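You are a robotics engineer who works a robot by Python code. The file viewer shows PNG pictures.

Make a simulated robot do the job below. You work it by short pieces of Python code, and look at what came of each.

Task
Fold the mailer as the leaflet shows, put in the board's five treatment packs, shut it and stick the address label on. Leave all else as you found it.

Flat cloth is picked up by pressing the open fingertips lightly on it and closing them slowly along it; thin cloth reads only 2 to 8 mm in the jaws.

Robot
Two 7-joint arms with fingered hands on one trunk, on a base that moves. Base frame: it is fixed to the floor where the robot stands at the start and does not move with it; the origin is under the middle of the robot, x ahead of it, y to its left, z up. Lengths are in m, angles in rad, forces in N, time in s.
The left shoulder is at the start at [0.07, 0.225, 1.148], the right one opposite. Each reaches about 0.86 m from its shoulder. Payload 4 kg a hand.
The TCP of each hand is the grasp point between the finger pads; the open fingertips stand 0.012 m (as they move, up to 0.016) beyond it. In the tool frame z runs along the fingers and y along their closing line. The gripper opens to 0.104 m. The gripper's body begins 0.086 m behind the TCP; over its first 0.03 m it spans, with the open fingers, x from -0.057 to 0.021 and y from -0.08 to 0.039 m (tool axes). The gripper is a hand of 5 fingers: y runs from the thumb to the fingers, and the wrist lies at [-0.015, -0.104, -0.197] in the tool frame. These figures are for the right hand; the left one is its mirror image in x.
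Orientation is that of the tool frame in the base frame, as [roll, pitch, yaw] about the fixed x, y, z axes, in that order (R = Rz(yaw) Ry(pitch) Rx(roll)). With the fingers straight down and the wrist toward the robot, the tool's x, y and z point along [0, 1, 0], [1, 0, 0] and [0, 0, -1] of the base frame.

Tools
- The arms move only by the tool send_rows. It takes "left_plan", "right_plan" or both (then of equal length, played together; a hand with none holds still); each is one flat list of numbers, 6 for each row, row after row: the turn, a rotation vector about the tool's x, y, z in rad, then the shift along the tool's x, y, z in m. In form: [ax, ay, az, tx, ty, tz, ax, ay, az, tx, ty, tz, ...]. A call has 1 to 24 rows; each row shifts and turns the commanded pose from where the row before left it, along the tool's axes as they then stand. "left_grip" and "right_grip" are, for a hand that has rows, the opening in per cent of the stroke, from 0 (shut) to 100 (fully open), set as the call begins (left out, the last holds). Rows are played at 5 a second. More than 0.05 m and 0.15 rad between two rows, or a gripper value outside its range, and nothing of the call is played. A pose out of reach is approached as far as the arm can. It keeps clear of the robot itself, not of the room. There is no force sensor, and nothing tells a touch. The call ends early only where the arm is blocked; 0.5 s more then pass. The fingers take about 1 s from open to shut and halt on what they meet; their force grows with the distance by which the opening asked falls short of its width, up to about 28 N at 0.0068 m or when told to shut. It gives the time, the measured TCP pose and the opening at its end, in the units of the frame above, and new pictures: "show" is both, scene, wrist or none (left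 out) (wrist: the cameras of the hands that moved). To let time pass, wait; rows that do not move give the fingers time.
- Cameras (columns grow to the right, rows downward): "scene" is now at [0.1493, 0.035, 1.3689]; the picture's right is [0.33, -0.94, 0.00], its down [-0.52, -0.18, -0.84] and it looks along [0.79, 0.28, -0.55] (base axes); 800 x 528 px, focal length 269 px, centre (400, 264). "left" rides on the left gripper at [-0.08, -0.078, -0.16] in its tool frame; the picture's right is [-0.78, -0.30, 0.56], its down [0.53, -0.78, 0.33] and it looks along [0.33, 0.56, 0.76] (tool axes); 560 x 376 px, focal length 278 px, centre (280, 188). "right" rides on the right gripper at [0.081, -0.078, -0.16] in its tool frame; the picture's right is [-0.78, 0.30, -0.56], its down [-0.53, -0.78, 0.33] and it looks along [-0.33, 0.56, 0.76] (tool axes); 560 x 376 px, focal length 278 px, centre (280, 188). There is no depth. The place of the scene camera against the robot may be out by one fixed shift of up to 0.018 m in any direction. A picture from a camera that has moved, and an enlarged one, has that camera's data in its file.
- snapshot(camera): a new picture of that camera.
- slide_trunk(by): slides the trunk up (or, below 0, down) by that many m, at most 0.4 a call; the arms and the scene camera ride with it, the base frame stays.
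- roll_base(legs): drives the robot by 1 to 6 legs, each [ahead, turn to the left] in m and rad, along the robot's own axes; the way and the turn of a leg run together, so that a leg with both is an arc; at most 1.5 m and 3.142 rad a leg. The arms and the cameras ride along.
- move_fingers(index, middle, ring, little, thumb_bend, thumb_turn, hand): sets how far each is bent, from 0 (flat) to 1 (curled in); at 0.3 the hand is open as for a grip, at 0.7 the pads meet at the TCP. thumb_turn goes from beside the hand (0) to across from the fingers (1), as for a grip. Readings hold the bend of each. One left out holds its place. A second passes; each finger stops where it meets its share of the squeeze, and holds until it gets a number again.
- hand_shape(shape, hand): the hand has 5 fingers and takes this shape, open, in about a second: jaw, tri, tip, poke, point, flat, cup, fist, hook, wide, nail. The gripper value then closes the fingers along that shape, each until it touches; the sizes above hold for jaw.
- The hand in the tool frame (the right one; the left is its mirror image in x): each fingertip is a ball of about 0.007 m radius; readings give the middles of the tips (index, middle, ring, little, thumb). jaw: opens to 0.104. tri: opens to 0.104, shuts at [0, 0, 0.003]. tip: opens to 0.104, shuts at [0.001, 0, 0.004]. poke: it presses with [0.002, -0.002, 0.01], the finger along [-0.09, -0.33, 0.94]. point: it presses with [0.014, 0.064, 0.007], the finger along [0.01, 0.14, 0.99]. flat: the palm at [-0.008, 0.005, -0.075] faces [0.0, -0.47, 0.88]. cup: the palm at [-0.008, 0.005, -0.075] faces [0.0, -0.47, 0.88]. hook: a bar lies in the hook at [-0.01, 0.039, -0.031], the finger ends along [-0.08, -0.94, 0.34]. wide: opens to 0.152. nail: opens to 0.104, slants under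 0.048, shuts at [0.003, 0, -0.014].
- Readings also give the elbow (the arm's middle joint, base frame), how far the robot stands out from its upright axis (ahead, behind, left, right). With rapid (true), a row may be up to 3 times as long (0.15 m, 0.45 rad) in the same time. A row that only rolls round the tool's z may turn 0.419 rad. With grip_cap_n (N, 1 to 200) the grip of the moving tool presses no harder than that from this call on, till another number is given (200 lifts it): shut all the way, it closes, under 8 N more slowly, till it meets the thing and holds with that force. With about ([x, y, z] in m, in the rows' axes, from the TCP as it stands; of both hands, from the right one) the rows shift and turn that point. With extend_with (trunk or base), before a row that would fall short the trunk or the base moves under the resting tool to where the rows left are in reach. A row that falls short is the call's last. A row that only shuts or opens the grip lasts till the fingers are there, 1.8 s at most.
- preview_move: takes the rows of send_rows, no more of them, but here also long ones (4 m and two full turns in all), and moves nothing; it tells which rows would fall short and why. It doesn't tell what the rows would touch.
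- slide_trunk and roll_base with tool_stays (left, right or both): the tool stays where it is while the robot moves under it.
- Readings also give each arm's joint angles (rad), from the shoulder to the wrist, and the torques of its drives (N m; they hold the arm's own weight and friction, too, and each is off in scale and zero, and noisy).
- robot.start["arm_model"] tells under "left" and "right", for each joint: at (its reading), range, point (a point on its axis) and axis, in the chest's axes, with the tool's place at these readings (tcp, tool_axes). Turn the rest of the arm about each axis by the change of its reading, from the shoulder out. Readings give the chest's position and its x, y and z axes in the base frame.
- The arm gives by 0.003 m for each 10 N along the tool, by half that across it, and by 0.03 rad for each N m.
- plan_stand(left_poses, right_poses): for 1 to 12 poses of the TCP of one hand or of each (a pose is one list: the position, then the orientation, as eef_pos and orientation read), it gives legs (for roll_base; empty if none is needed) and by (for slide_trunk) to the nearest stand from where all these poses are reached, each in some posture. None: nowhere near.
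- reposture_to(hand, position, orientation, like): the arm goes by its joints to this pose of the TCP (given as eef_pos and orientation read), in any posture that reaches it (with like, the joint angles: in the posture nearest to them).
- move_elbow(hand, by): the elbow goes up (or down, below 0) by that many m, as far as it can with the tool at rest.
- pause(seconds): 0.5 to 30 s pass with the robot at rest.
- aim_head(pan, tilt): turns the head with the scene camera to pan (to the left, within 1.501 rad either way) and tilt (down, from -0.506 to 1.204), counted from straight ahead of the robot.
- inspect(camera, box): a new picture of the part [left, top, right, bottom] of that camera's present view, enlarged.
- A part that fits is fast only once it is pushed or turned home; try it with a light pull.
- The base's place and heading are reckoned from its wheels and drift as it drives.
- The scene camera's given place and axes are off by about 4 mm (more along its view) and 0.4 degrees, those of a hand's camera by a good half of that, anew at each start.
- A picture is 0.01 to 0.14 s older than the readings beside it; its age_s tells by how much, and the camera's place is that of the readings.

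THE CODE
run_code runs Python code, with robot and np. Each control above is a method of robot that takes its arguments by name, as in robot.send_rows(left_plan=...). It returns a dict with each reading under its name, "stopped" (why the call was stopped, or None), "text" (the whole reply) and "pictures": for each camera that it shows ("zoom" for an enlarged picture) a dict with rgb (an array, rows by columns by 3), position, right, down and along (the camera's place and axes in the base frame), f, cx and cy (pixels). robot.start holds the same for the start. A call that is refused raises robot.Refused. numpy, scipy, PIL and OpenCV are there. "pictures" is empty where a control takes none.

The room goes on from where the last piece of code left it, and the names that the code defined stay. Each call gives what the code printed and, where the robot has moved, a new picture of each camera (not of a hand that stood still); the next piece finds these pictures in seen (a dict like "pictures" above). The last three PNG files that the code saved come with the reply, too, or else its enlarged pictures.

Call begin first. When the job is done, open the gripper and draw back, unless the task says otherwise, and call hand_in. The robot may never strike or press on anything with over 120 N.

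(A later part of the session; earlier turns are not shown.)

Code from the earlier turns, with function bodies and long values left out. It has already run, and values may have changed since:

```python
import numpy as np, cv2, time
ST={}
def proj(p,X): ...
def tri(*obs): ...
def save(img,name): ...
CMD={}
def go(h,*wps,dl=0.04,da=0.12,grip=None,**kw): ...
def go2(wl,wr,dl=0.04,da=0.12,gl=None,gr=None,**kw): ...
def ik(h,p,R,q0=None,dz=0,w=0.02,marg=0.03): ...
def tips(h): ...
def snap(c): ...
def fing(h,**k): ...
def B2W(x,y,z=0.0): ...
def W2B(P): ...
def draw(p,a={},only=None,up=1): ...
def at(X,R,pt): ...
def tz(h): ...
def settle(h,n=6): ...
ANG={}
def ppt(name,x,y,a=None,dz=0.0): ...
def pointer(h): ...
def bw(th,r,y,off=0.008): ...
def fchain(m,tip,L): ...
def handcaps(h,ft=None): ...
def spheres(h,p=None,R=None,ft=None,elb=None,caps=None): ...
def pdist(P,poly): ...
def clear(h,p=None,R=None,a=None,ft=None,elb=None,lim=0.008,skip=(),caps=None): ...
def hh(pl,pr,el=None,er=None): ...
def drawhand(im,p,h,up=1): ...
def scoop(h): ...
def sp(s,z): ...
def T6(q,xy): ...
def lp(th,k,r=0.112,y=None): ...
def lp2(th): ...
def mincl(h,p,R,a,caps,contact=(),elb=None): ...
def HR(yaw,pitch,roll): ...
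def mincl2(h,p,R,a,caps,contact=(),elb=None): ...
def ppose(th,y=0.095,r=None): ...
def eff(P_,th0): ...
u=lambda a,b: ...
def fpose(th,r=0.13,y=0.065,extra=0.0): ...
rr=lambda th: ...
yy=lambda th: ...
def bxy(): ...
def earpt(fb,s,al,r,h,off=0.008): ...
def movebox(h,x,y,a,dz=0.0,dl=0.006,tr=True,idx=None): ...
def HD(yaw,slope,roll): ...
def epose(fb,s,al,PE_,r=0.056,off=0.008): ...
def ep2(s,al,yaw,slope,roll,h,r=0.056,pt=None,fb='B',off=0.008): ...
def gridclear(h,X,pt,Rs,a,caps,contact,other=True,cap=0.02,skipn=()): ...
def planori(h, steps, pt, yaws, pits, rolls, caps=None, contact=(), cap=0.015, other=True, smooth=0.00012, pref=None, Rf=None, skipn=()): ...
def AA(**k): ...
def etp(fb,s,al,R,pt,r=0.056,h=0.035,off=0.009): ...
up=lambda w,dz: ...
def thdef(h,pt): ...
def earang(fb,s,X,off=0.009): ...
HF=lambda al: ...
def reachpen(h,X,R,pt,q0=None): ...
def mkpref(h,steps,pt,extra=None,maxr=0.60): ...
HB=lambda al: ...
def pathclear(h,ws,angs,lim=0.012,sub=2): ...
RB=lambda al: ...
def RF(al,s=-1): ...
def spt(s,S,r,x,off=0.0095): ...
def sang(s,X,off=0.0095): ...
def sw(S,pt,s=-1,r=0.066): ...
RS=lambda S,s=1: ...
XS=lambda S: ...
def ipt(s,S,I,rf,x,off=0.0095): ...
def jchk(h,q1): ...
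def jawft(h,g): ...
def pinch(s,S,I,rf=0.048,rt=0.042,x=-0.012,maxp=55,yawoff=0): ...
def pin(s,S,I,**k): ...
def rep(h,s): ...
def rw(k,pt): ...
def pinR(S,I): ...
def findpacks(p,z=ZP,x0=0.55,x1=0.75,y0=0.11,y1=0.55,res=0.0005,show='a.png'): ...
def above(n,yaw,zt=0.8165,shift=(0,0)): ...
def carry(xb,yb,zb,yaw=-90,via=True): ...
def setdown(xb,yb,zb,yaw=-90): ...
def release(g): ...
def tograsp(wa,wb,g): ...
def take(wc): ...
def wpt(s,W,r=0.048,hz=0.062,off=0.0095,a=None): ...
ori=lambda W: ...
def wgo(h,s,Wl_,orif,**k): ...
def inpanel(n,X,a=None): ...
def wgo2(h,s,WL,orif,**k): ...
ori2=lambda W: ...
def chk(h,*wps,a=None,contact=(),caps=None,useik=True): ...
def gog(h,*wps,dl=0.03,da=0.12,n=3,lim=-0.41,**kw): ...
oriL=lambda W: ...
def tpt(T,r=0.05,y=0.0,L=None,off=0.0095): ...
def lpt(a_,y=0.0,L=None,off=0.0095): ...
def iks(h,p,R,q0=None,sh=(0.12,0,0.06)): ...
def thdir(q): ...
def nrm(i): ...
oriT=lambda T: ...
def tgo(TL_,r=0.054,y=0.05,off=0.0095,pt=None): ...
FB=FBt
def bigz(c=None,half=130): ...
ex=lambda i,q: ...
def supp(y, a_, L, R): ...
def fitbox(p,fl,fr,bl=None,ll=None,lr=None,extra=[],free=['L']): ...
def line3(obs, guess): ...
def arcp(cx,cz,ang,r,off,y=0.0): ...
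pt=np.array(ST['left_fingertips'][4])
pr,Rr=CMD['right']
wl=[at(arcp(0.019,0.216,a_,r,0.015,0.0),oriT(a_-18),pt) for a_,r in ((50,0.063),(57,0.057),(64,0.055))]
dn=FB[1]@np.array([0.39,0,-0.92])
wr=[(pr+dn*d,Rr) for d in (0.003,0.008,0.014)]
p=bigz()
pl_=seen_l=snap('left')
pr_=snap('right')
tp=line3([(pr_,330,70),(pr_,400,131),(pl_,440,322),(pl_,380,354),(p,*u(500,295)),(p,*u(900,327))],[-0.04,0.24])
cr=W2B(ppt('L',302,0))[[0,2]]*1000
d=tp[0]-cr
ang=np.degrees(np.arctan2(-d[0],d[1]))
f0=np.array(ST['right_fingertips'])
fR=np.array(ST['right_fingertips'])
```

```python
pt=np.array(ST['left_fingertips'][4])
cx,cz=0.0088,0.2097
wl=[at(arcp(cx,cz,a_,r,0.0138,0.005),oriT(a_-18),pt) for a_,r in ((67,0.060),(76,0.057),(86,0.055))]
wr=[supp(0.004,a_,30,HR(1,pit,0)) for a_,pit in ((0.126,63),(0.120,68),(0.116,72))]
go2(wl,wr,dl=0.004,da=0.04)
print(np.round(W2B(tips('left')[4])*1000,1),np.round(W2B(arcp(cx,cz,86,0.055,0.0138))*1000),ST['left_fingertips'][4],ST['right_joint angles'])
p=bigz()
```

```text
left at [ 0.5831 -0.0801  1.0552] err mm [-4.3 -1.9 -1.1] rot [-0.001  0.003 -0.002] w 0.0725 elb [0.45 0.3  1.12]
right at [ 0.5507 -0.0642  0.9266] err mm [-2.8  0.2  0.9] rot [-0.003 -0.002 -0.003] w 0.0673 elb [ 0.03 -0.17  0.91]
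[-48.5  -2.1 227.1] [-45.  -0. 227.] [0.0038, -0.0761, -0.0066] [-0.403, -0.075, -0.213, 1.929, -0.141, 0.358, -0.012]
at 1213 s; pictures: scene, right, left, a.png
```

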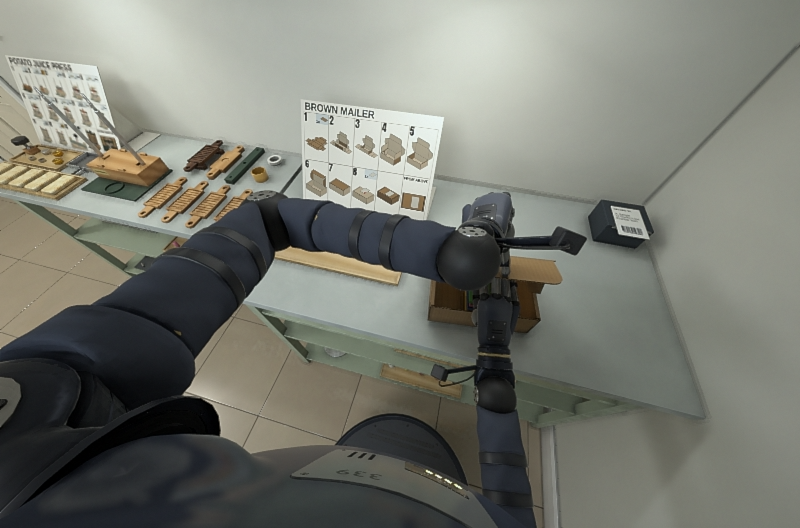

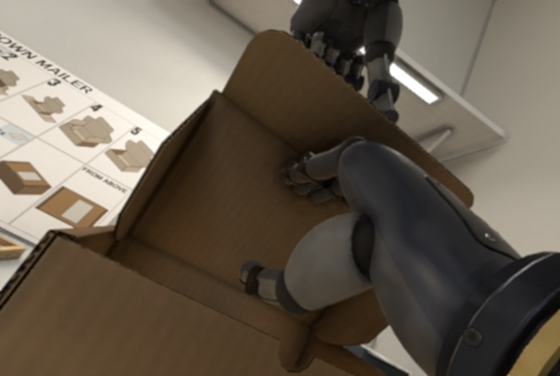

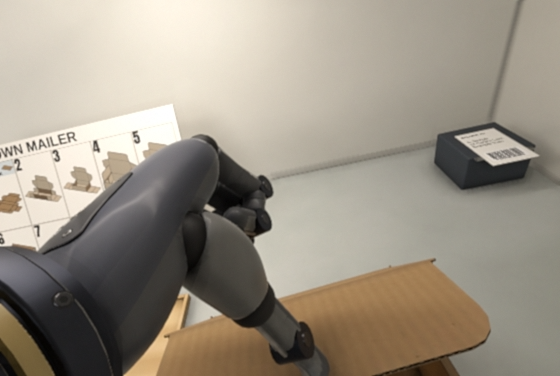

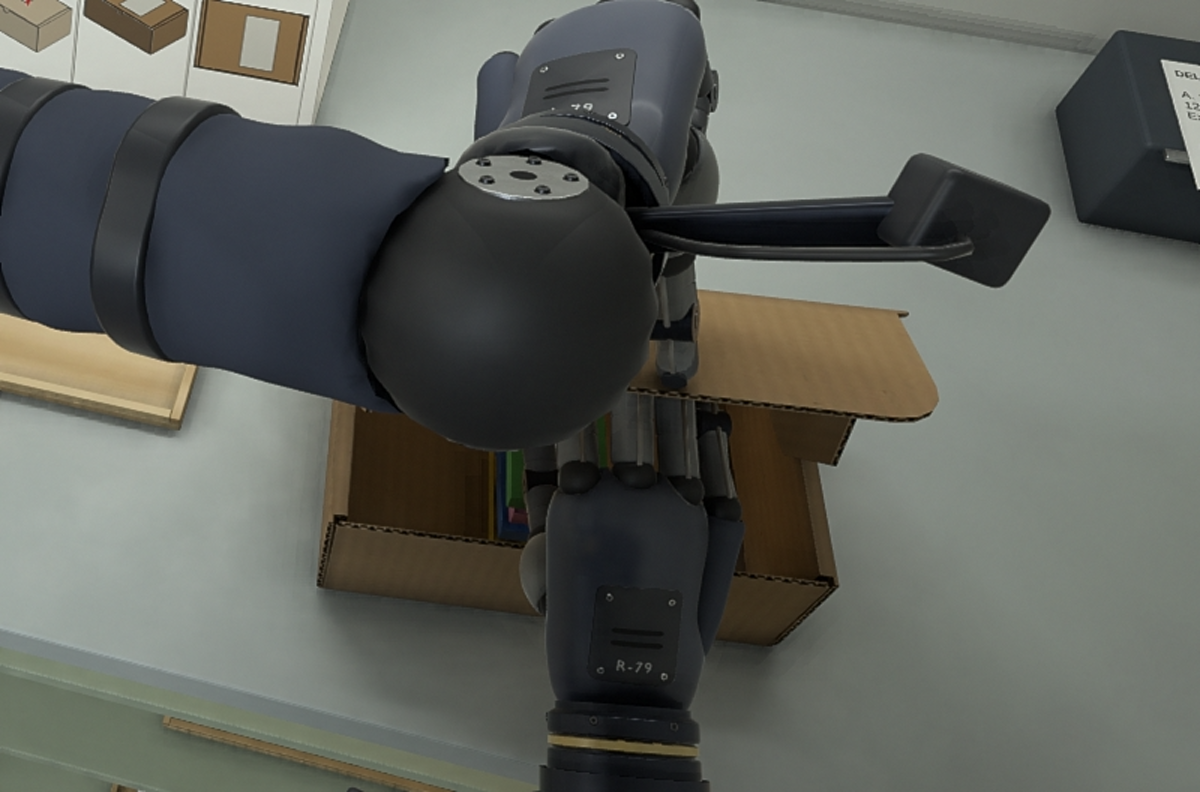

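```python
pl_=snap('left');pr_=snap('right')
fitbox(p,(335,518),(838,586),(318,586),None,(908,314),[('Wr',269,-173,835,464),('base',-75,-116,773,646)],['L'])
for nm,o,m in (('lid R',[(pl_,434,259.5),(p,*u(908,314))],('L',302,-106)),):
    X,e=tri(*o);print(nm,np.round(W2B(X)*1000,1),e,np.round(W2B(ppt(*m))*1000,1))
tp=line3([(pr_,330,66),(pr_,420,146),(pl_,460,351),(pl_,410,366),(p,*u(650,392)),(p,*u(880,419))],[-0.06,0.22]);print('tip',tp)
cr=W2B(ppt('L',302,0))[[0,2]]*1000;d=tp[0]-cr;ang=np.degrees(np.arctan2(-d[0],d[1]));print('crease',cr,'len',np.linalg.norm(d),'ang',ang)
ANG['T']=ang-(ANG['L']+ANG['B']-90)
print(ANG['T'],'thumb in T',inpanel('T',tips('left')[4]),'right tips in L',[np.round(inpanel('L',t)).tolist() for t in tips('right')[:3]])
print(clear('right',lim=0.012),np.round(W2B(tips('right')[4])*1000))
save(draw(p,ANG),'a.png');save(draw(pr_,ANG,up=2),'b.png')
```

```text
{'L': 38.7} box [ 0.5754 -0.0751] 6.16 res mm [1.8 3.4 1.3 0.6 0.8 0.1]
lid R [   1.3 -115.8  183.8] [0.003, 0.003] [  -9.7 -106.   198.3]
tip (array([-76.2, 216.2]), array([-0.3,  0.2, -0.2,  0.1,  0.1, -0.1]))
crease [ -9.6827 198.2699] len 68.89152926330597 ang 74.91417809221674
39.04545488478844 thumb in T [362.8067  -5.2764 -15.2282] right tips in L [[280.0, 21.0, 8.0], [279.0, 4.0, 6.0], [283.0, -13.0, 6.0]]
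{'th1/F': 10, 'idx2/L': 9, 'idx3/L': 1, 'mid2/L': 0, 'mid3/L': -1, 'rng2/L': 5, 'rng3/L': -1, 'lit3/L': 12, 'idx1/T': 11, 'idx2/T': 8, 'idx3/T': 9, 'mid1/T': 0, 'mid2/T': 0, 'mid3/T': 1, 'rng1/T': 6, 'rng2/T': 3, 'rng3/T': 4, 'lit3/T': 11} [-28.  18.  97.]
at 1213 s; pictures: a.png, b.png
```

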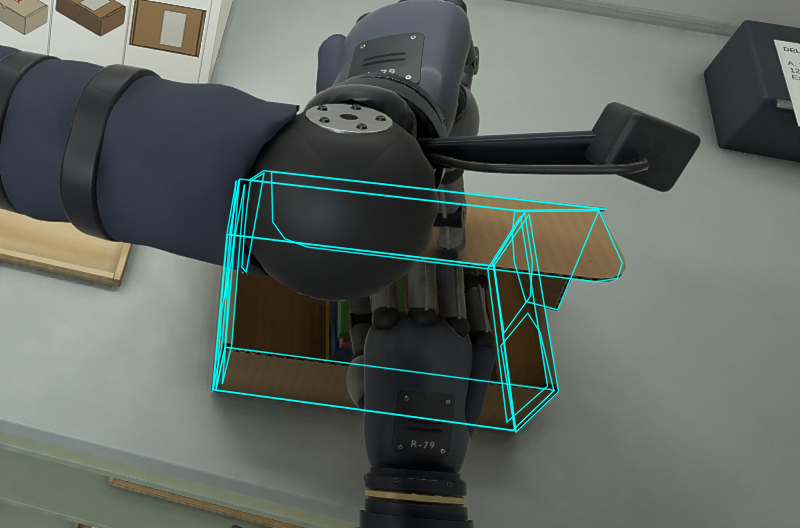

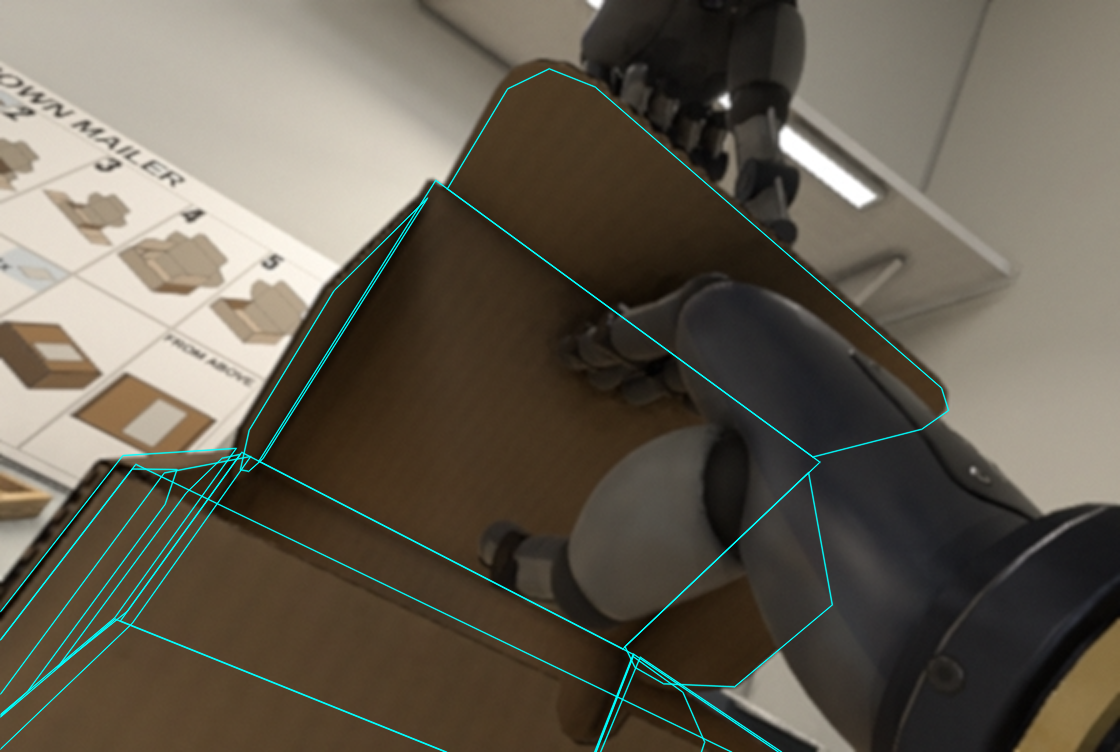

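```python
pt=np.array([0.003,-0.077,-0.008])
def crs(L): return W2B(ppt('L',302,0,AA(L=L)))[[0,2]]
wl=[at(arcp(*crs(L),L-3+T,0.056,0.015,0.0),oriT(max(L+T-21,10)),pt) for L,T in ((36,34),(31,27),(26,20),(20,12),(16,2))]
go('left',*wl,dl=0.008,da=0.06)
p=bigz()
```

```text
left at [ 0.6895 -0.0896  1.0684] err mm [-3.6  0.1 -1.4] rot [ 0.006 -0.001  0.001] w 0.0734 elb [0.46 0.31 1.16]
at 1217 s; pictures: scene, left, a.png
```

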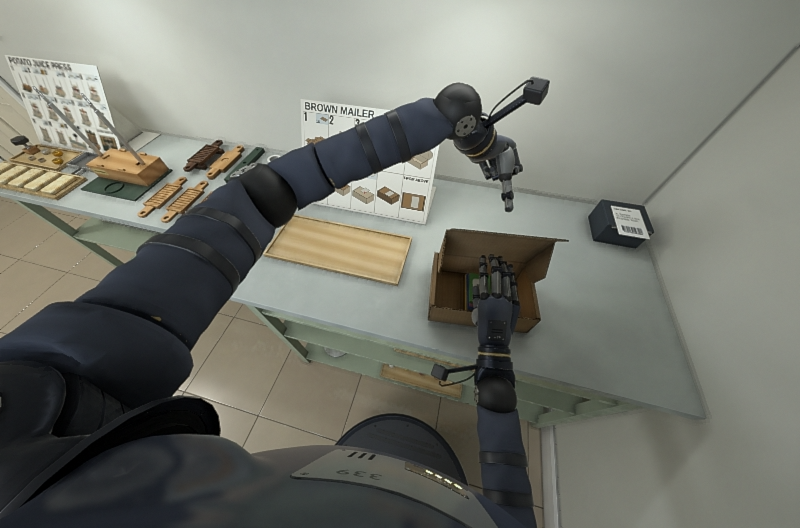

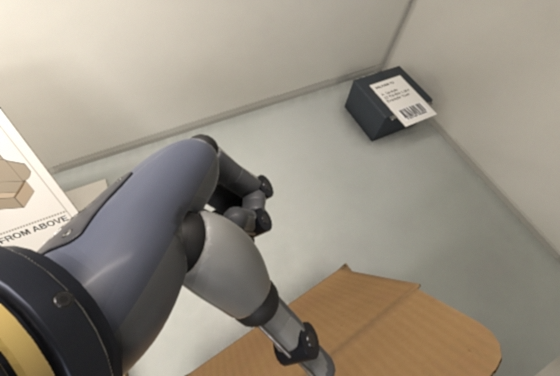

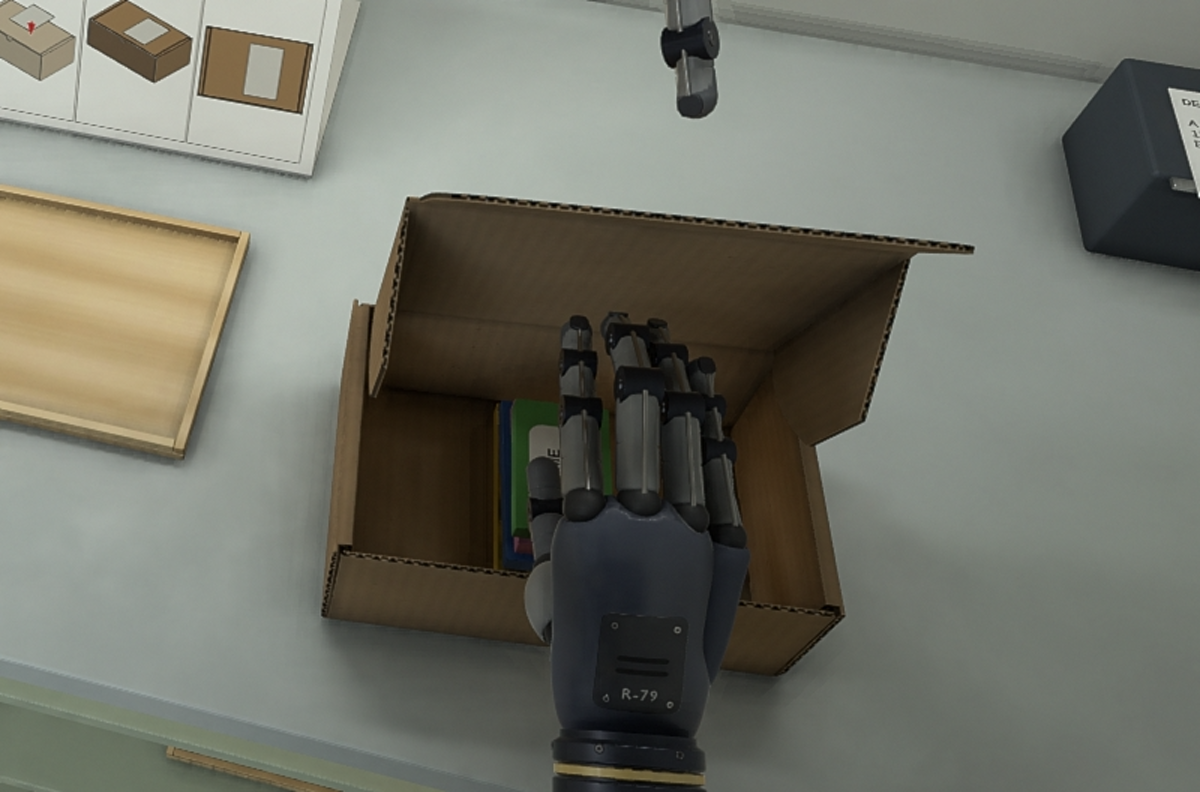

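```python
ANG.update(L=22,T=20)
fitbox(p,(341,548),(844,614),(323,616),(408,197),None,[('Wr',269,-173,865,421),('Wr',216,-173,812,446),('Wl',216,173,371,397),('B',151,114,358,302),('base',-75,-116,777,676)],['L','Wr','Wl'])
pl_=snap('left');pr_=snap('right')
ds=[]
for T in range(10,36,2):
    a=AA(T=T);A,B=proj(p,ppt('T',372,80,a)),proj(p,ppt('T',372,-80,a));n=np.array([A[1]-B[1],B[0]-A[0]]);n/=np.linalg.norm(n);ds.append((T,round(float((np.array(u(700,219))-A)@n),1)))
print(ds)
fH=fR.copy();fH[4]=[-0.003,-0.080,-0.010];cH=handcaps('right',fH)
for L in (26,30):
  for pit in (56,60,64):
    for a_ in (0.105,0.112,0.12):
        w_=supp(0.016,a_,L,HR(0,pit,0));print(L,pit,a_,np.round(W2B(w_[1]@fH[4]+w_[0])*1000),{k:v for k,v in clear('right',*w_,a=AA(L=L,T=68),caps=cH,lim=0.006).items() if not k.endswith('/L')})
```

```text
{'L': 23.8, 'Wr': 96.1, 'Wl': 87.5} box [ 0.575  -0.0747] 6.59 res mm [2.4 3.4 0.8 1.  0.3 0.9 1.1 2.4 0.9]
[(10, 22.2), (12, 17.6), (14, 13.0), (16, 8.3), (18, 3.6), (20, -1.1), (22, -5.8), (24, -10.5), (26, -15.2), (28, -19.8), (30, -24.4), (32, -29.0), (34, -33.6)]
26 56 0.105 [-58.  24.  63.] {'th1/F': -9, 'th2/F': -7, 'mid1/T': 5, 'mid2/T': 6}
26 56 0.112 [-61.  24.  69.] {'th1/F': -3, 'th2/F': -4, 'idx1/T': 3, 'mid1/T': -1, 'mid2/T': 0, 'rng1/T': 3, 'rng2/T': 4}
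26 56 0.12 [-64.  24.  77.] {'th1/F': 5, 'th2/F': 0, 'idx1/T': -4, 'idx2/T': 1, 'mid1/T': -9, 'mid2/T': -8, 'mid3/T': 6, 'rng1/T': -5, 'rng2/T': -4, 'lit1/T': 1, 'lit2/T': 5, 'palm/T': 6}
26 60 0.105 [-51.  24.  57.] {'th1/F': -6, 'th2/F': -1}
26 60 0.112 [-53.  23.  63.] {'th1/F': -6, 'th2/F': -4, 'mid1/T': 1, 'mid2/T': 2, 'rng1/T': 5}
26 60 0.12 [-56.  23.  71.] {'th1/F': -3, 'th2/F': -1, 'idx1/T': 1, 'idx2/T': 4, 'mid1/T': -7, 'mid2/T': -6, 'rng1/T': -2, 'rng2/T': -1}
26 64 0.105 [-43.  24.  51.] {'th1/F': -5}
26 64 0.112 [-45.  24.  58.] {'th1/F': -4, 'th2/F': 3, 'mid1/T': 3, 'mid2/T': 4}
26 64 0.12 [-48.  24.  65.] {'th1/F': -2, 'th2/F': 0, 'idx1/T': 5, 'mid1/T': -4, 'mid2/T': -3, 'rng1/T': 0, 'rng2/T': 1}
30 56 0.105 [-65.  24.  59.] {'th1/F': -4, 'th2/F': -6, 'idx1/T': 4, 'mid1/T': 2, 'mid2/T': 4, 'rng1/T': 4, 'palm/T': 5}
30 56 0.112 [-68.  24.  65.] {'th1/F': 0, 'th2/F': -7, 'idx1/T': -3, 'mid1/T': -4, 'mid2/T': -3, 'rng1/T': -3, 'rng2/T': 1, 'lit1/T': 2, 'palm/T': 2}
30 56 0.12 [-72.  24.  73.] {'th2/F': -8, 'idx1/T': -9, 'idx2/T': -1, 'mid1/T': -7, 'mid2/T': -7, 'mid3/T': 5, 'rng1/T': -9, 'rng2/T': -6, 'rng3/T': 5, 'lit1/T': -5, 'lit2/T': 1, 'palm/T': 2}
30 60 0.105 [-57.  23.  53.] {'th1/F': -10, 'th2/F': -7, 'mid1/T': 5, 'mid2/T': 6}
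30 60 0.112 [-60.  23.  59.] {'th1/F': -8, 'th2/F': -6, 'idx1/T': 3, 'mid1/T': -1, 'mid2/T': 0, 'rng1/T': 3, 'rng2/T': 4}
30 60 0.12 [-64.  23.  67.] {'th1/F': -3, 'th2/F': -6, 'idx1/T': -4, 'idx2/T': 1, 'mid1/T': -9, 'mid2/T': -8, 'mid3/T': 6, 'rng1/T': -5, 'rng2/T': -4, 'lit1/T': 1, 'lit2/T': 5, 'palm/T': 6}
30 64 0.105 [-49.  23.  48.] {'th1/F': -9, 'th2/F': 0}
30 64 0.112 [-52.  24.  54.] {'th1/F': -9, 'th2/F': -3, 'mid1/T': 1, 'mid2/T': 2, 'rng1/T': 5}
30 64 0.12 [-56.  24.  61.] {'th1/F': -10, 'th2/F': -7, 'idx1/T': 1, 'idx2/T': 4, 'mid1/T': -7, 'mid2/T': -6, 'rng1/T': -2, 'rng2/T': -1}
at 1217 s; pictures: none, as the robot has not moved
```

```python
ANG['T']=19.5
w_=supp(0.016,0.107,26,HR(0,56,0))
c=chk('right',w_,contact=(('mid3','L'),('rng3','L'),('idx3','L'),('mid2','L')))
go('right',w_,dl=0.008,da=0.05)
for b in (0.35,0.15,0.0):
    fing('right',thumb_bend=b);settle('right');print(b,ST['right_fingertips'][4],np.round(W2B(tips('right')[4])*1000),ST['right_bend'])
p=bigz();save(draw(p,ANG),'a.png');pr_=snap('right');save(drawhand(draw(pr_,ANG,up=2),pr_,'right',2),'b.png')
```

```text
chk right min clear 11.4 mm rng2/L step 2 / 3 ik 0.000 elb y -0.16 z 0.92 q [-0.38 -0.2  -0.24  2.09 -0.21 -0.12 -0.07]
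right at [ 0.5624 -0.0478  0.9302] err mm [-3.6  1.3  0.6] rot [-0.006  0.     0.   ] w 0.0672 elb [ 0.09 -0.26  0.9 ]
0.35 [0.0011, -0.0523, 0.0028] [-36.  29.  81.] [0.31, 0.29, 0.3, 0.31, 0.35, 0.97]
0.15 [-0.0009, -0.0713, -0.0032] [-52.  27.  68.] [0.31, 0.29, 0.3, 0.31, 0.19, 0.97]
0.0 [-0.0013, -0.0764, -0.0068] [-58.  26.  66.] [0.31, 0.29, 0.3, 0.31, 0.05, 0.97]
at 1225 s; pictures: scene, right, a.png, b.png
```

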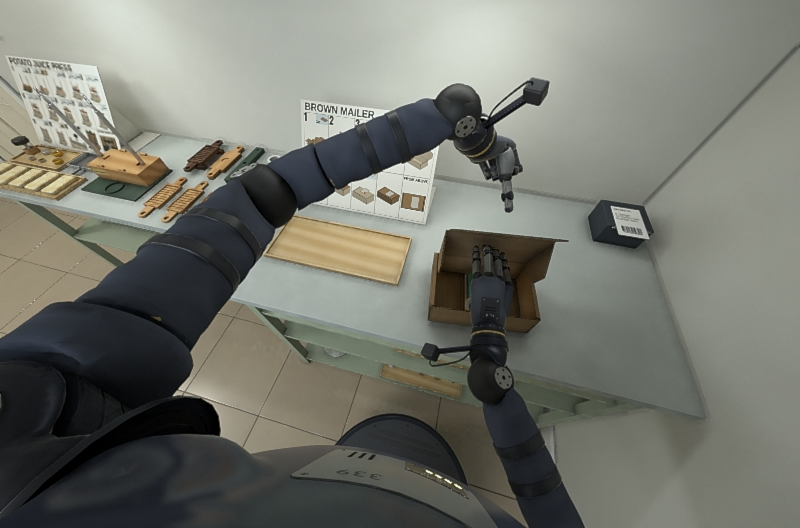

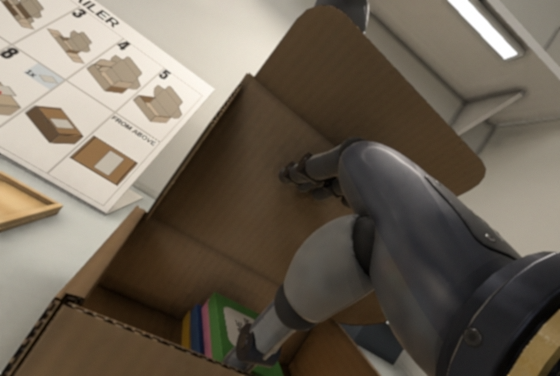

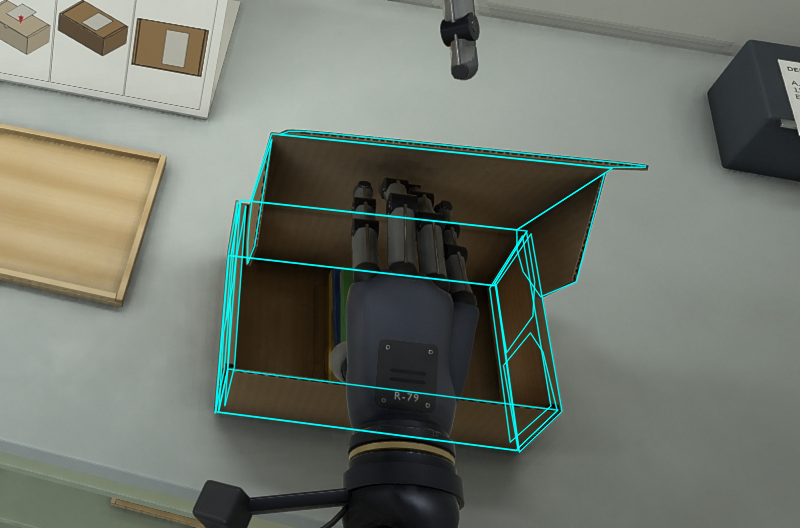

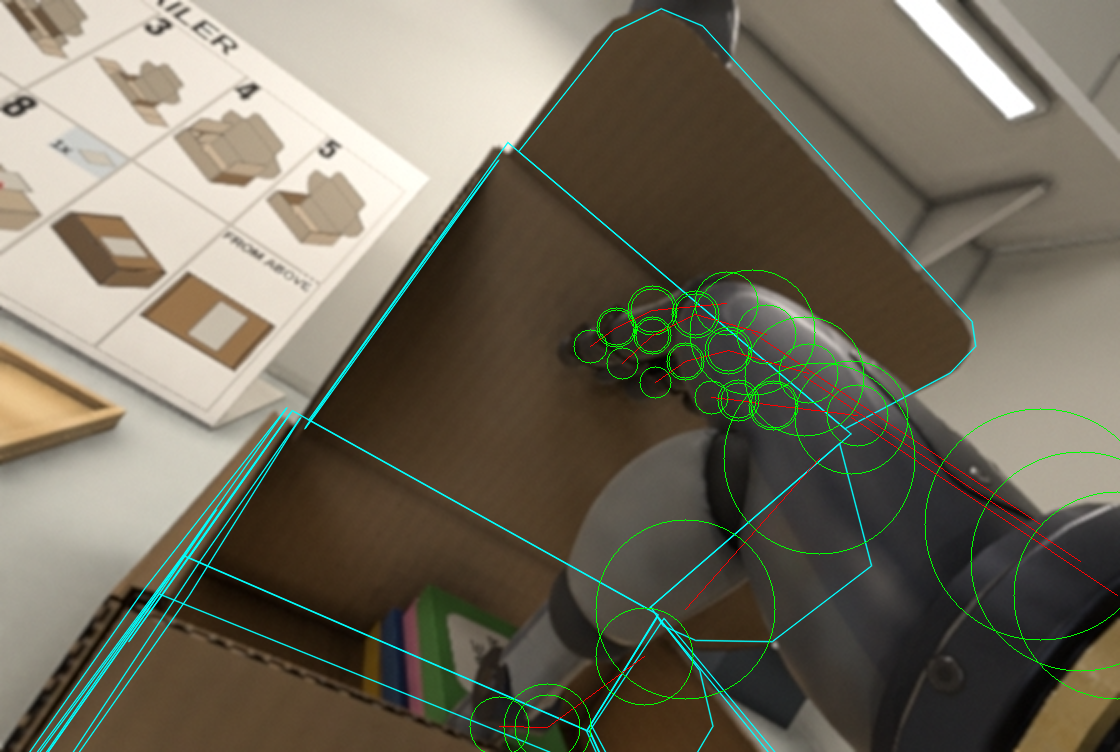

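```python
pt=np.array([0.004,-0.076,-0.007])
def tuckgo(seq,r=0.054,y=0.018,off=0.0145,pt=pt):
    wl=[at(arcp(*crs(L),L-3+T,r,off,y),oriT(max(L+T-21,10)),pt) for L,T in seq]
    go('left',*wl,dl=0.005,da=0.05)
    L,T=seq[-1];print('thumb',np.round(W2B(tips('left')[4])*1000),'want',np.round(W2B(arcp(*crs(L),L-3+T,r,off,y))*1000),ST['left_fingertips'][4])
    print('right',np.round(W2B(tips('right'))*1000).tolist())
tuckgo([(22,12),(25,20),(27,30),(28,40),(28,50)])
p=bigz()
```

```text
left at [ 0.6108 -0.0617  1.0613] err mm [-3.2  0.3 -0.2] rot [ 0.001  0.001 -0.007] w 0.0744 elb [0.45 0.35 1.13]
thumb [-41.  20. 241.] want [-34.  18. 241.] [0.0031, -0.08, -0.0088]
right [[25.0, 34.0, 169.0], [25.0, 17.0, 171.0], [24.0, 1.0, 174.0], [7.0, -15.0, 182.0], [-57.0, 23.0, 66.0]]
at 1230 s; pictures: scene, left, a.png
```

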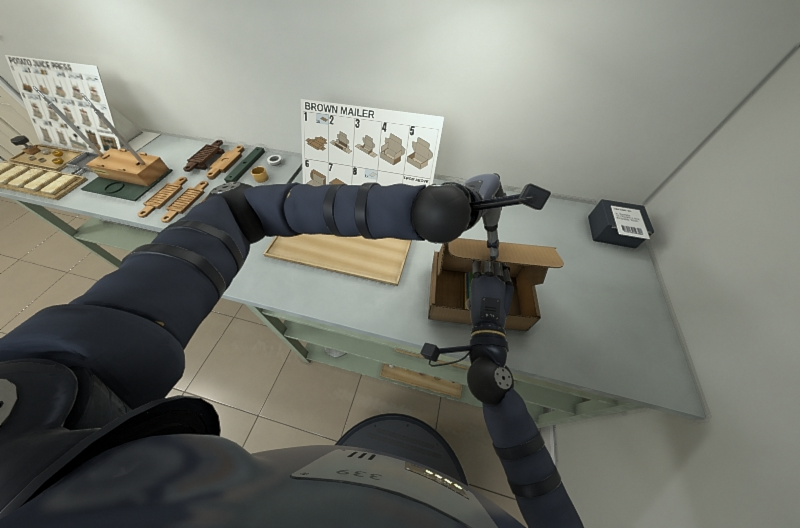

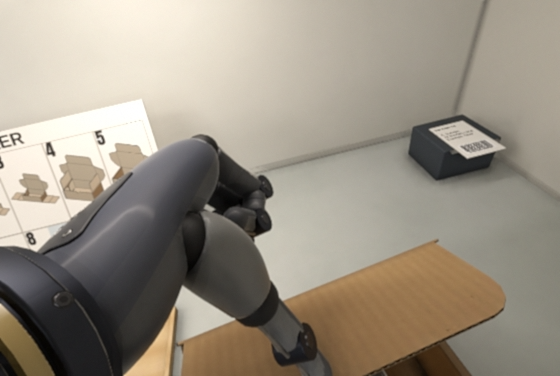

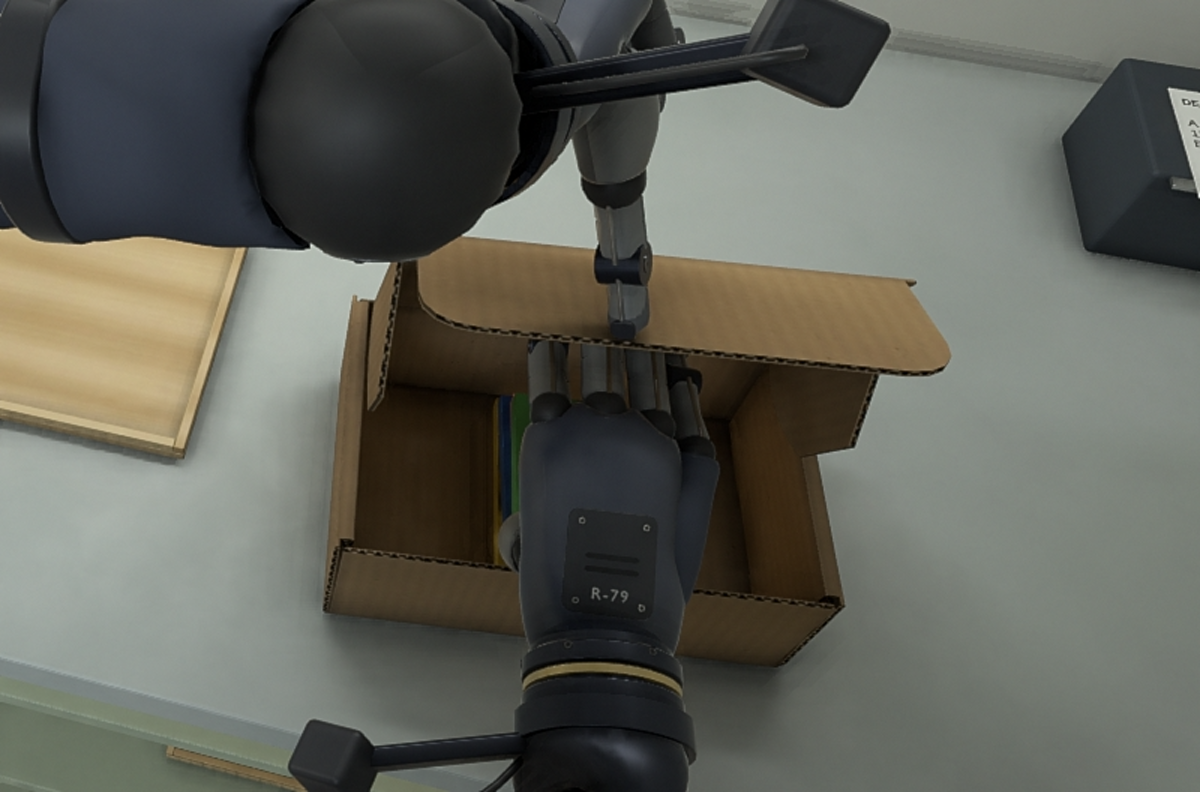

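```python
fitbox(p,(342,543),(843,604),(325,611),None,(915,282),[('Wr',269,-173,855,447),('Wl',216,173,369,410),('B',151,114,357,298),('base',-75,-116,781,665)],['L'])
def tuckang(obs):
    tp=line3(obs,[-0.05,0.21]);cr=crs(ANG['L'])*1000;d=tp[0]-cr;ang=np.degrees(np.arctan2(-d[0],d[1]))
    ANG['T']=ang-(ANG['L']+ANG['B']-90);print('tip',tp,'crease',np.round(cr),'len %.1f dir %.1f T %.1f'%(np.linalg.norm(d),ang,ANG['T']),'thumb in T',np.round(inpanel('T',tips('left')[4])))
pl_=snap('left');tuckang([(pl_,470,329),(pl_,400,362),(p,*u(520,334)),(p,*u(880,371))])
tuckgo([(29,56),(29,62),(29,68)],r=0.047,off=0.0135,pt=np.array(ST['left_fingertips'][4]))
p=bigz()
```

```text
{'L': 30.9} box [ 0.5788 -0.0743] 7.37 res mm [2.7 2.6 1.2 0.5 0.3 0.6 2.2 1. ]
tip (array([-58. , 232.1]), array([ 0.1, -0.1, -0.3,  0.3])) crease [  8. 209.] len 69.7 dir 70.8 T 42.8 thumb in T [361.  20. -15.]
left at [ 0.6123 -0.052   1.055 ] err mm [-3.6 -0.8  0.5] rot [-0.002  0.007 -0.002] w 0.0731 elb [0.45 0.32 1.12]
thumb [-36.  20. 222.] want [-36.  18. 222.] [0.006, -0.0768, -0.0074]
right [[21.0, 34.0, 169.0], [22.0, 17.0, 171.0], [20.0, 0.0, 174.0], [3.0, -15.0, 182.0], [-63.0, 12.0, 68.0]]
at 1231 s; pictures: scene, left, a.png
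```

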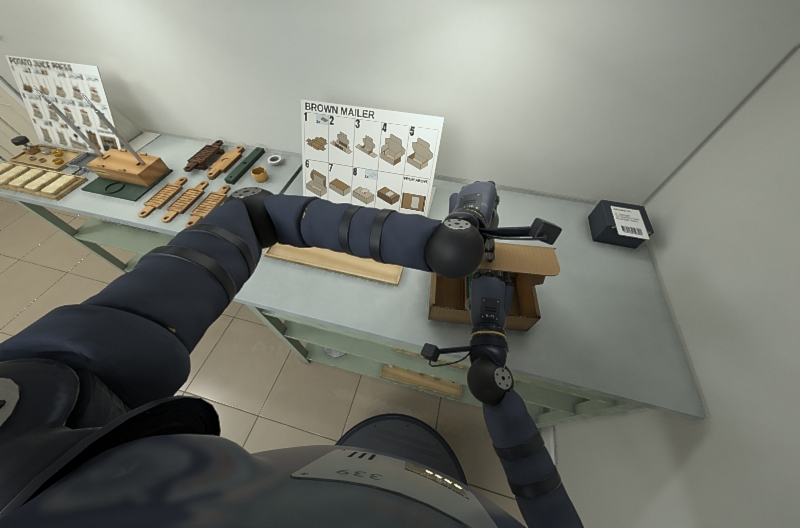

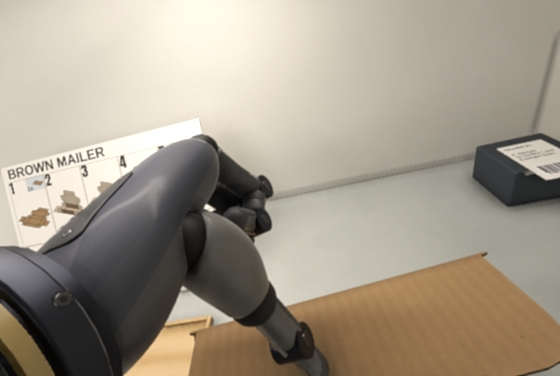

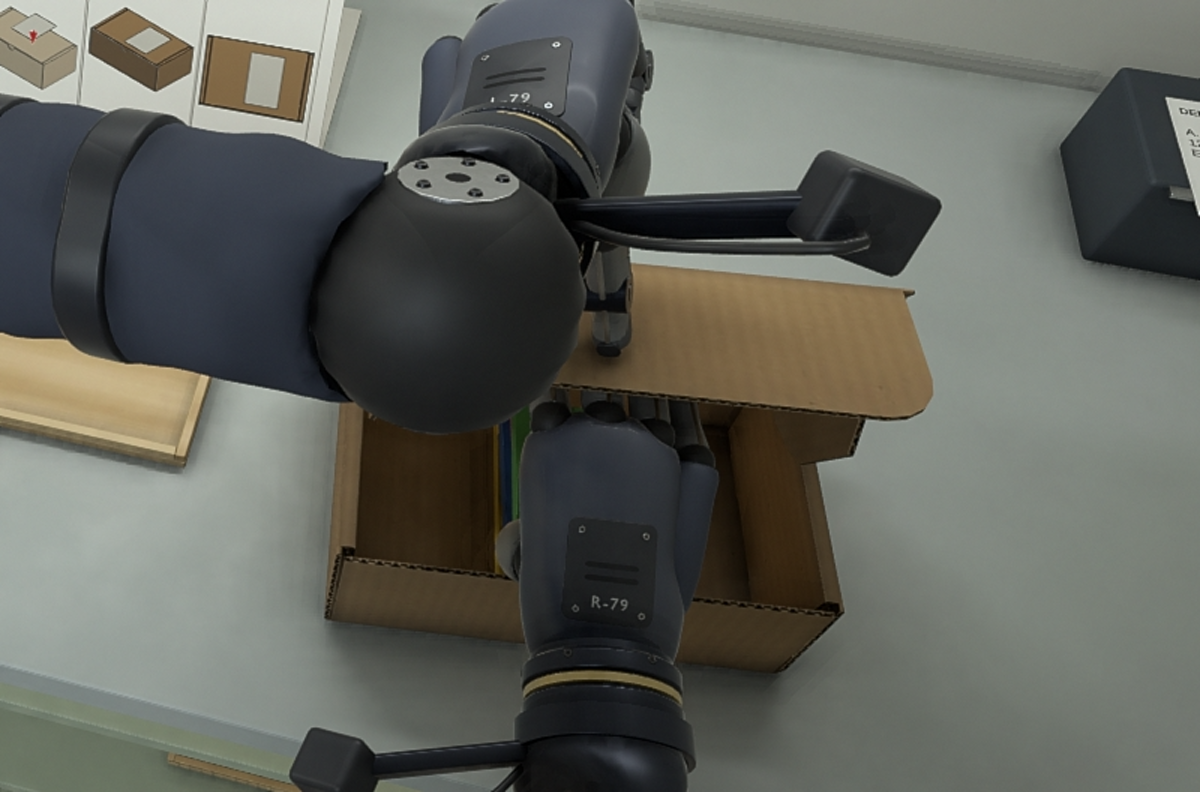

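```python
fitbox(p,(343,551),(842,610),(326,619),None,(915,291),[('Wr',269,-173,852,456),('base',-75,-116,779,671)],['L'])
pl_=snap('left');pr_=snap('right');save(draw(pr_,ANG,up=2),'b.png')
tuckang([(pl_,550,371),(p,*u(570,387)),(p,*u(870,417))])
print(clear('right',lim=0.015));save(draw(pr_,ANG,up=2),'b.png')
```

```text
{'L': 31.1} box [ 0.5799 -0.0746] 7.15 res mm [1.8 2.6 1.2 0.6 0.9 0.3]
tip (array([-63.9, 214.7]), array([-0. ,  0.2, -0.2])) crease [  7. 209.] len 71.5 dir 85.4 T 57.2 thumb in T [346.  20. -12.]
{'th1/F': -3, 'th2/F': -6, 'idx2/L': 7, 'idx3/L': 1, 'mid1/L': 9, 'mid2/L': -3, 'mid3/L': -2, 'rng2/L': 3, 'rng3/L': -1, 'lit3/L': 11, 'idx1/T': 9, 'idx2/T': 12, 'mid1/T': -1, 'mid2/T': 0, 'mid3/T': 13, 'rng1/T': 4, 'rng2/T': 5, 'rng3/T': 13, 'lit1/T': 13, 'palm/T': 10}
at 1231 s; pictures: b.png
```

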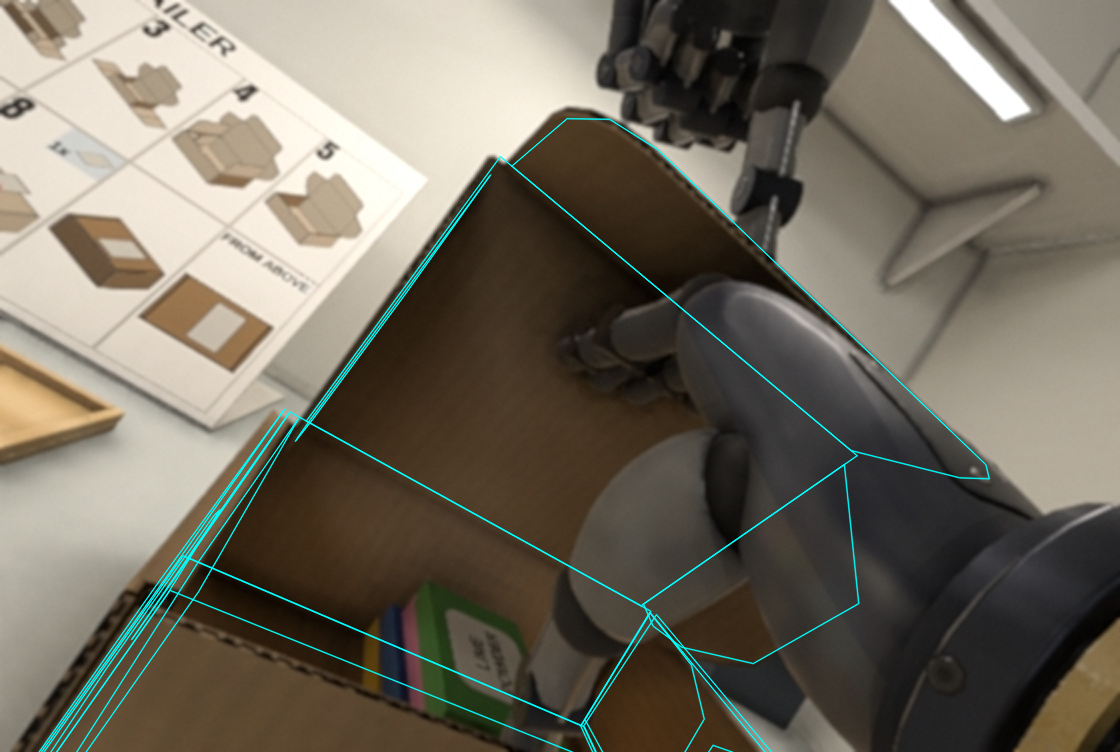

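```python
pr,Rr=CMD['right'];dn=FB[1]@np.array([0.47,0,-0.88])
go('right',(pr+dn*0.013,Rr),dl=0.004)
print(np.round(W2B(tips('right'))*1000).tolist(),{k:v for k,v in clear('right',a=AA(T=72),lim=0.008).items() if not k.endswith('/L')})
tuckgo([(31,63),(31,72)],r=0.049,off=0.0125,pt=np.array(ST['left_fingertips'][4]))
p=bigz()
```

```text
right at [ 0.5678 -0.0467  0.9191] err mm [-4.2  1.6  1. ] rot [-0.004 -0.008 -0.004] w 0.1161 elb [ 0.09 -0.26  0.9 ]
[[26.0, 34.0, 160.0], [27.0, 18.0, 161.0], [24.0, 2.0, 165.0], [7.0, -14.0, 171.0], [-54.0, 24.0, 56.0]] {'th1/F': -9, 'th2/F': -4, 'idx1/T': 3, 'mid1/T': 1, 'mid2/T': 7, 'rng1/T': 3, 'lit1/T': 5, 'palm/T': 2}
left at [ 0.6014 -0.0507  1.0488] err mm [-3.6  0.4 -1.2] rot [ 0.     0.002 -0.001] w 0.0732 elb [0.45 0.31 1.11]
thumb [-47.  19. 213.] want [-43.  18. 213.] [0.0041, -0.0778, -0.0079]
right [[26.0, 34.0, 160.0], [27.0, 18.0, 161.0], [25.0, 1.0, 164.0], [7.0, -15.0, 171.0], [-59.0, 36.0, 54.0]]
at 1234 s; pictures: scene, right, left, a.png
```

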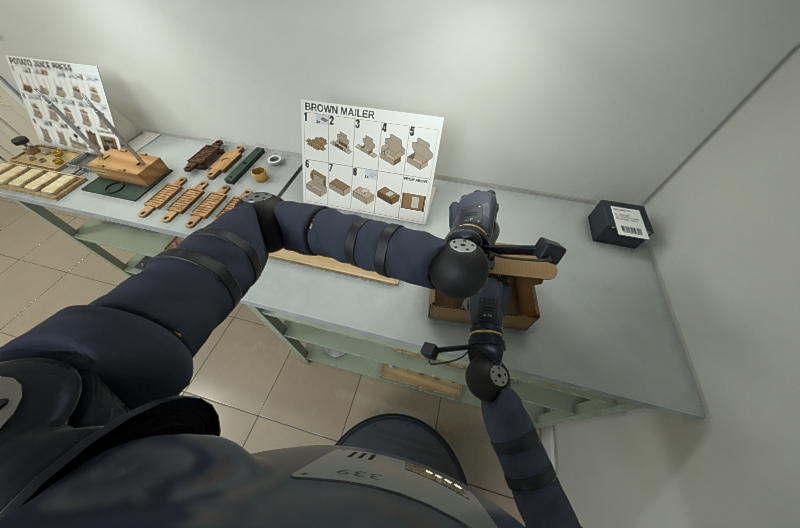

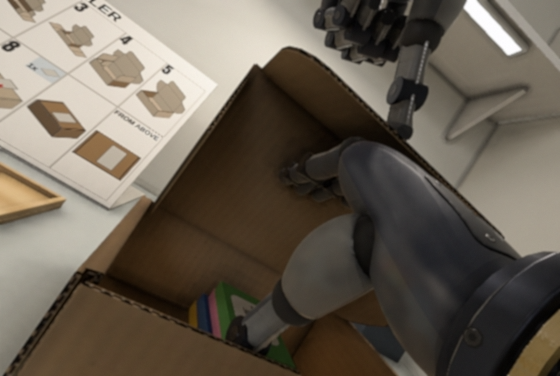

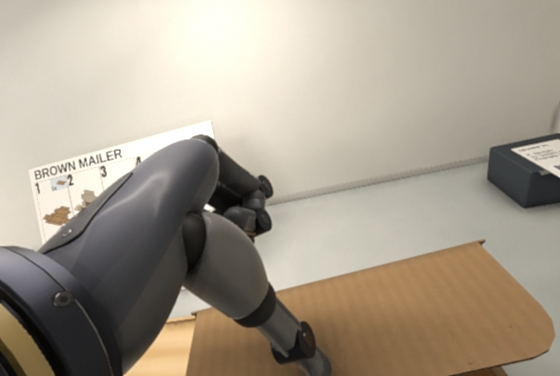

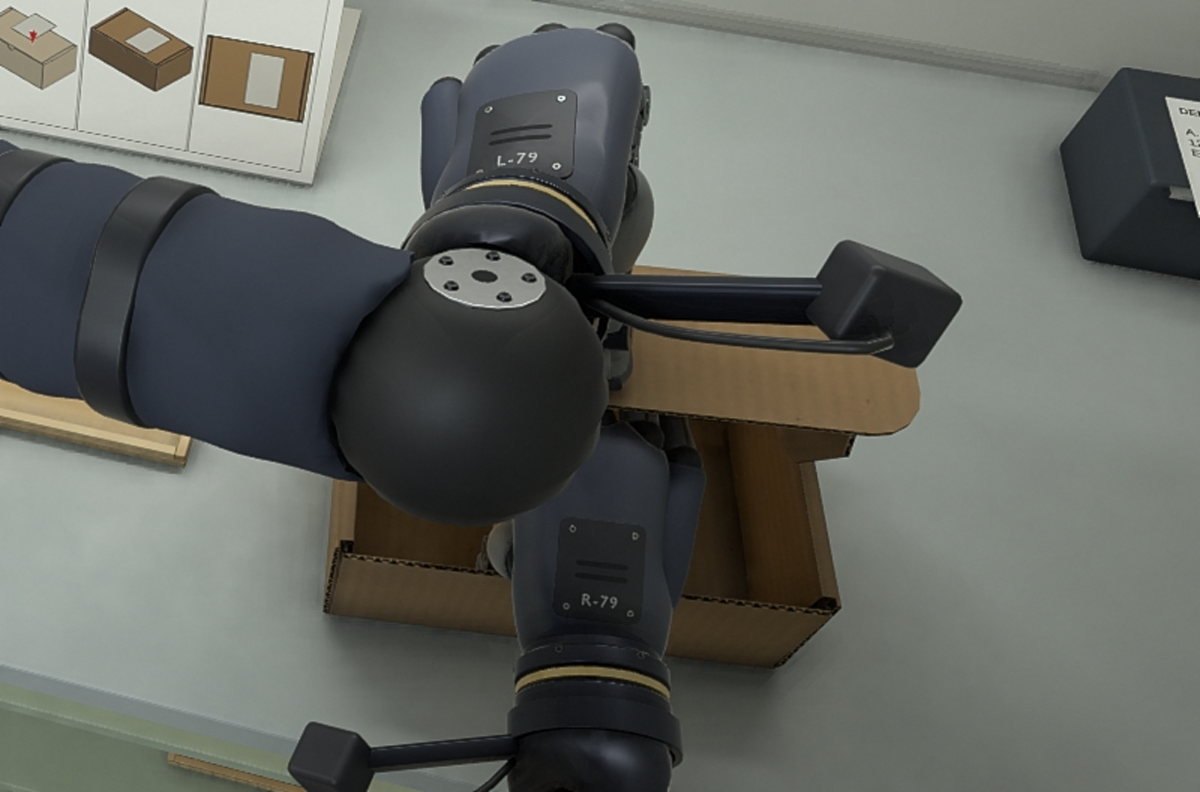

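```python
fitbox(p,(340,546),(840,607),(324,612),None,None,[('Wr',269,-173,848,457),('base',-75,-116,777,667)],['L'])
pl_=snap('left');pr_=snap('right')
tuckang([(pl_,530,360),(pl_,470,372),(p,*u(630,409)),(p,*u(860,434)),(pr_,330,73),(pr_,470,200)])
print(clear('right',lim=0.015));save(draw(pr_,ANG,up=2),'b.png')
```

```text
{'L': 32.3} box [ 0.5823 -0.0739] 6.75 res mm [2.1 3.  1.2 0.6 0.8]
tip (array([-64.6, 200.8]), array([ 0.5,  0. , -0.2, -0.3,  1.5, -1.4])) crease [  4. 207.] len 69.4 dir 95.4 T 65.9 thumb in T [354.  18. -13.]
{'th1/F': -8, 'th2/F': -7, 'idx2/L': 5, 'idx3/L': 0, 'mid1/L': 9, 'mid2/L': -3, 'mid3/L': -2, 'rng2/L': 3, 'rng3/L': -1, 'lit3/L': 10, 'idx1/T': 7, 'mid1/T': 5, 'mid2/T': 7, 'rng1/T': 7, 'rng2/T': 12, 'lit1/T': 9, 'palm/T': 6}
at 1234 s; pictures: b.png
```

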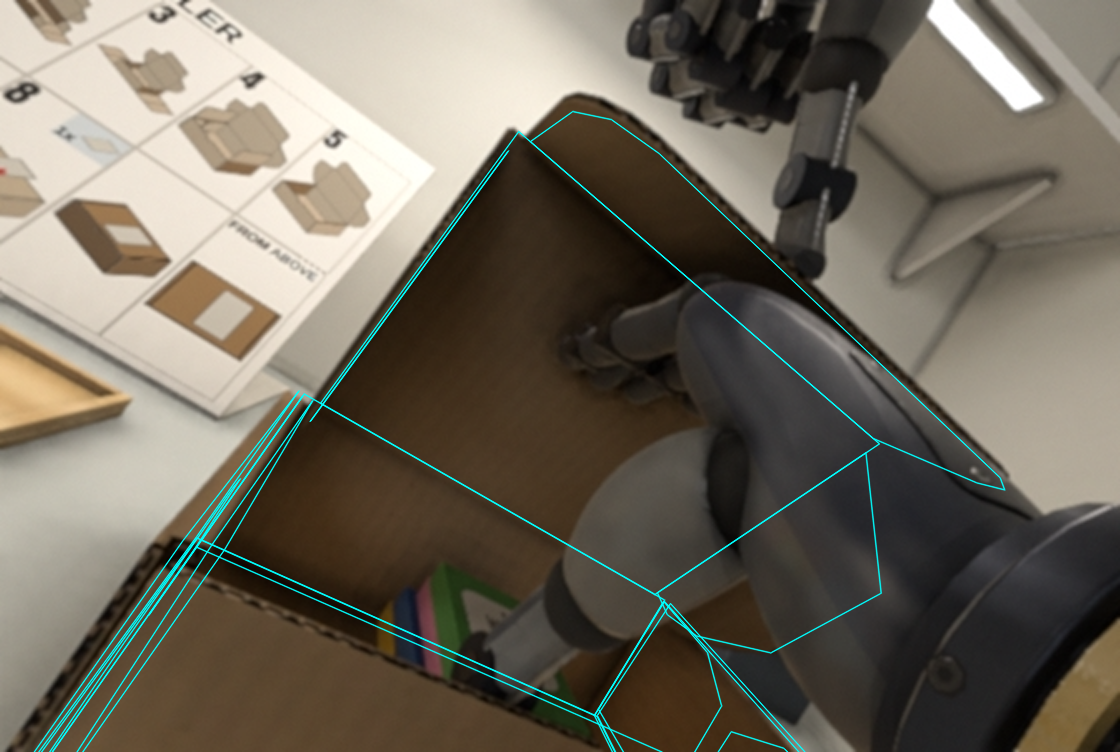

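```python
t0=np.array(ST['right_joint torques'])
tuckgo([(31,72),(27,77),(23,82)],r=0.052,off=0.0115,pt=np.array(ST['left_fingertips'][4]))
print(t0,ST['right_joint torques'],ST['left_joint torques'])
p=bigz()
```

```text
left at [ 0.6188 -0.0493  1.055 ] err mm [-5.2 -1.2 -0.4] rot [ 0.002  0.007 -0.001] w 0.0727 elb [0.45 0.32 1.12]
thumb [-30.  22. 217.] want [-26.  18. 218.] [0.0084, -0.0759, -0.0074]
right [[24.0, 34.0, 160.0], [26.0, 17.0, 162.0], [23.0, 1.0, 165.0], [6.0, -15.0, 171.0], [-60.0, 27.0, 54.0]]
[ 4.76 -0.63  1.26  7.26 -0.38 -0.38  0.11] [3.61, -1.57, 0.65, 7.2, -0.47, -0.3, 0.21] [13.56, 1.16, 5.79, 0.38, -1.08, -0.02, -0.24]
at 1236 s; pictures: scene, left, a.png
```

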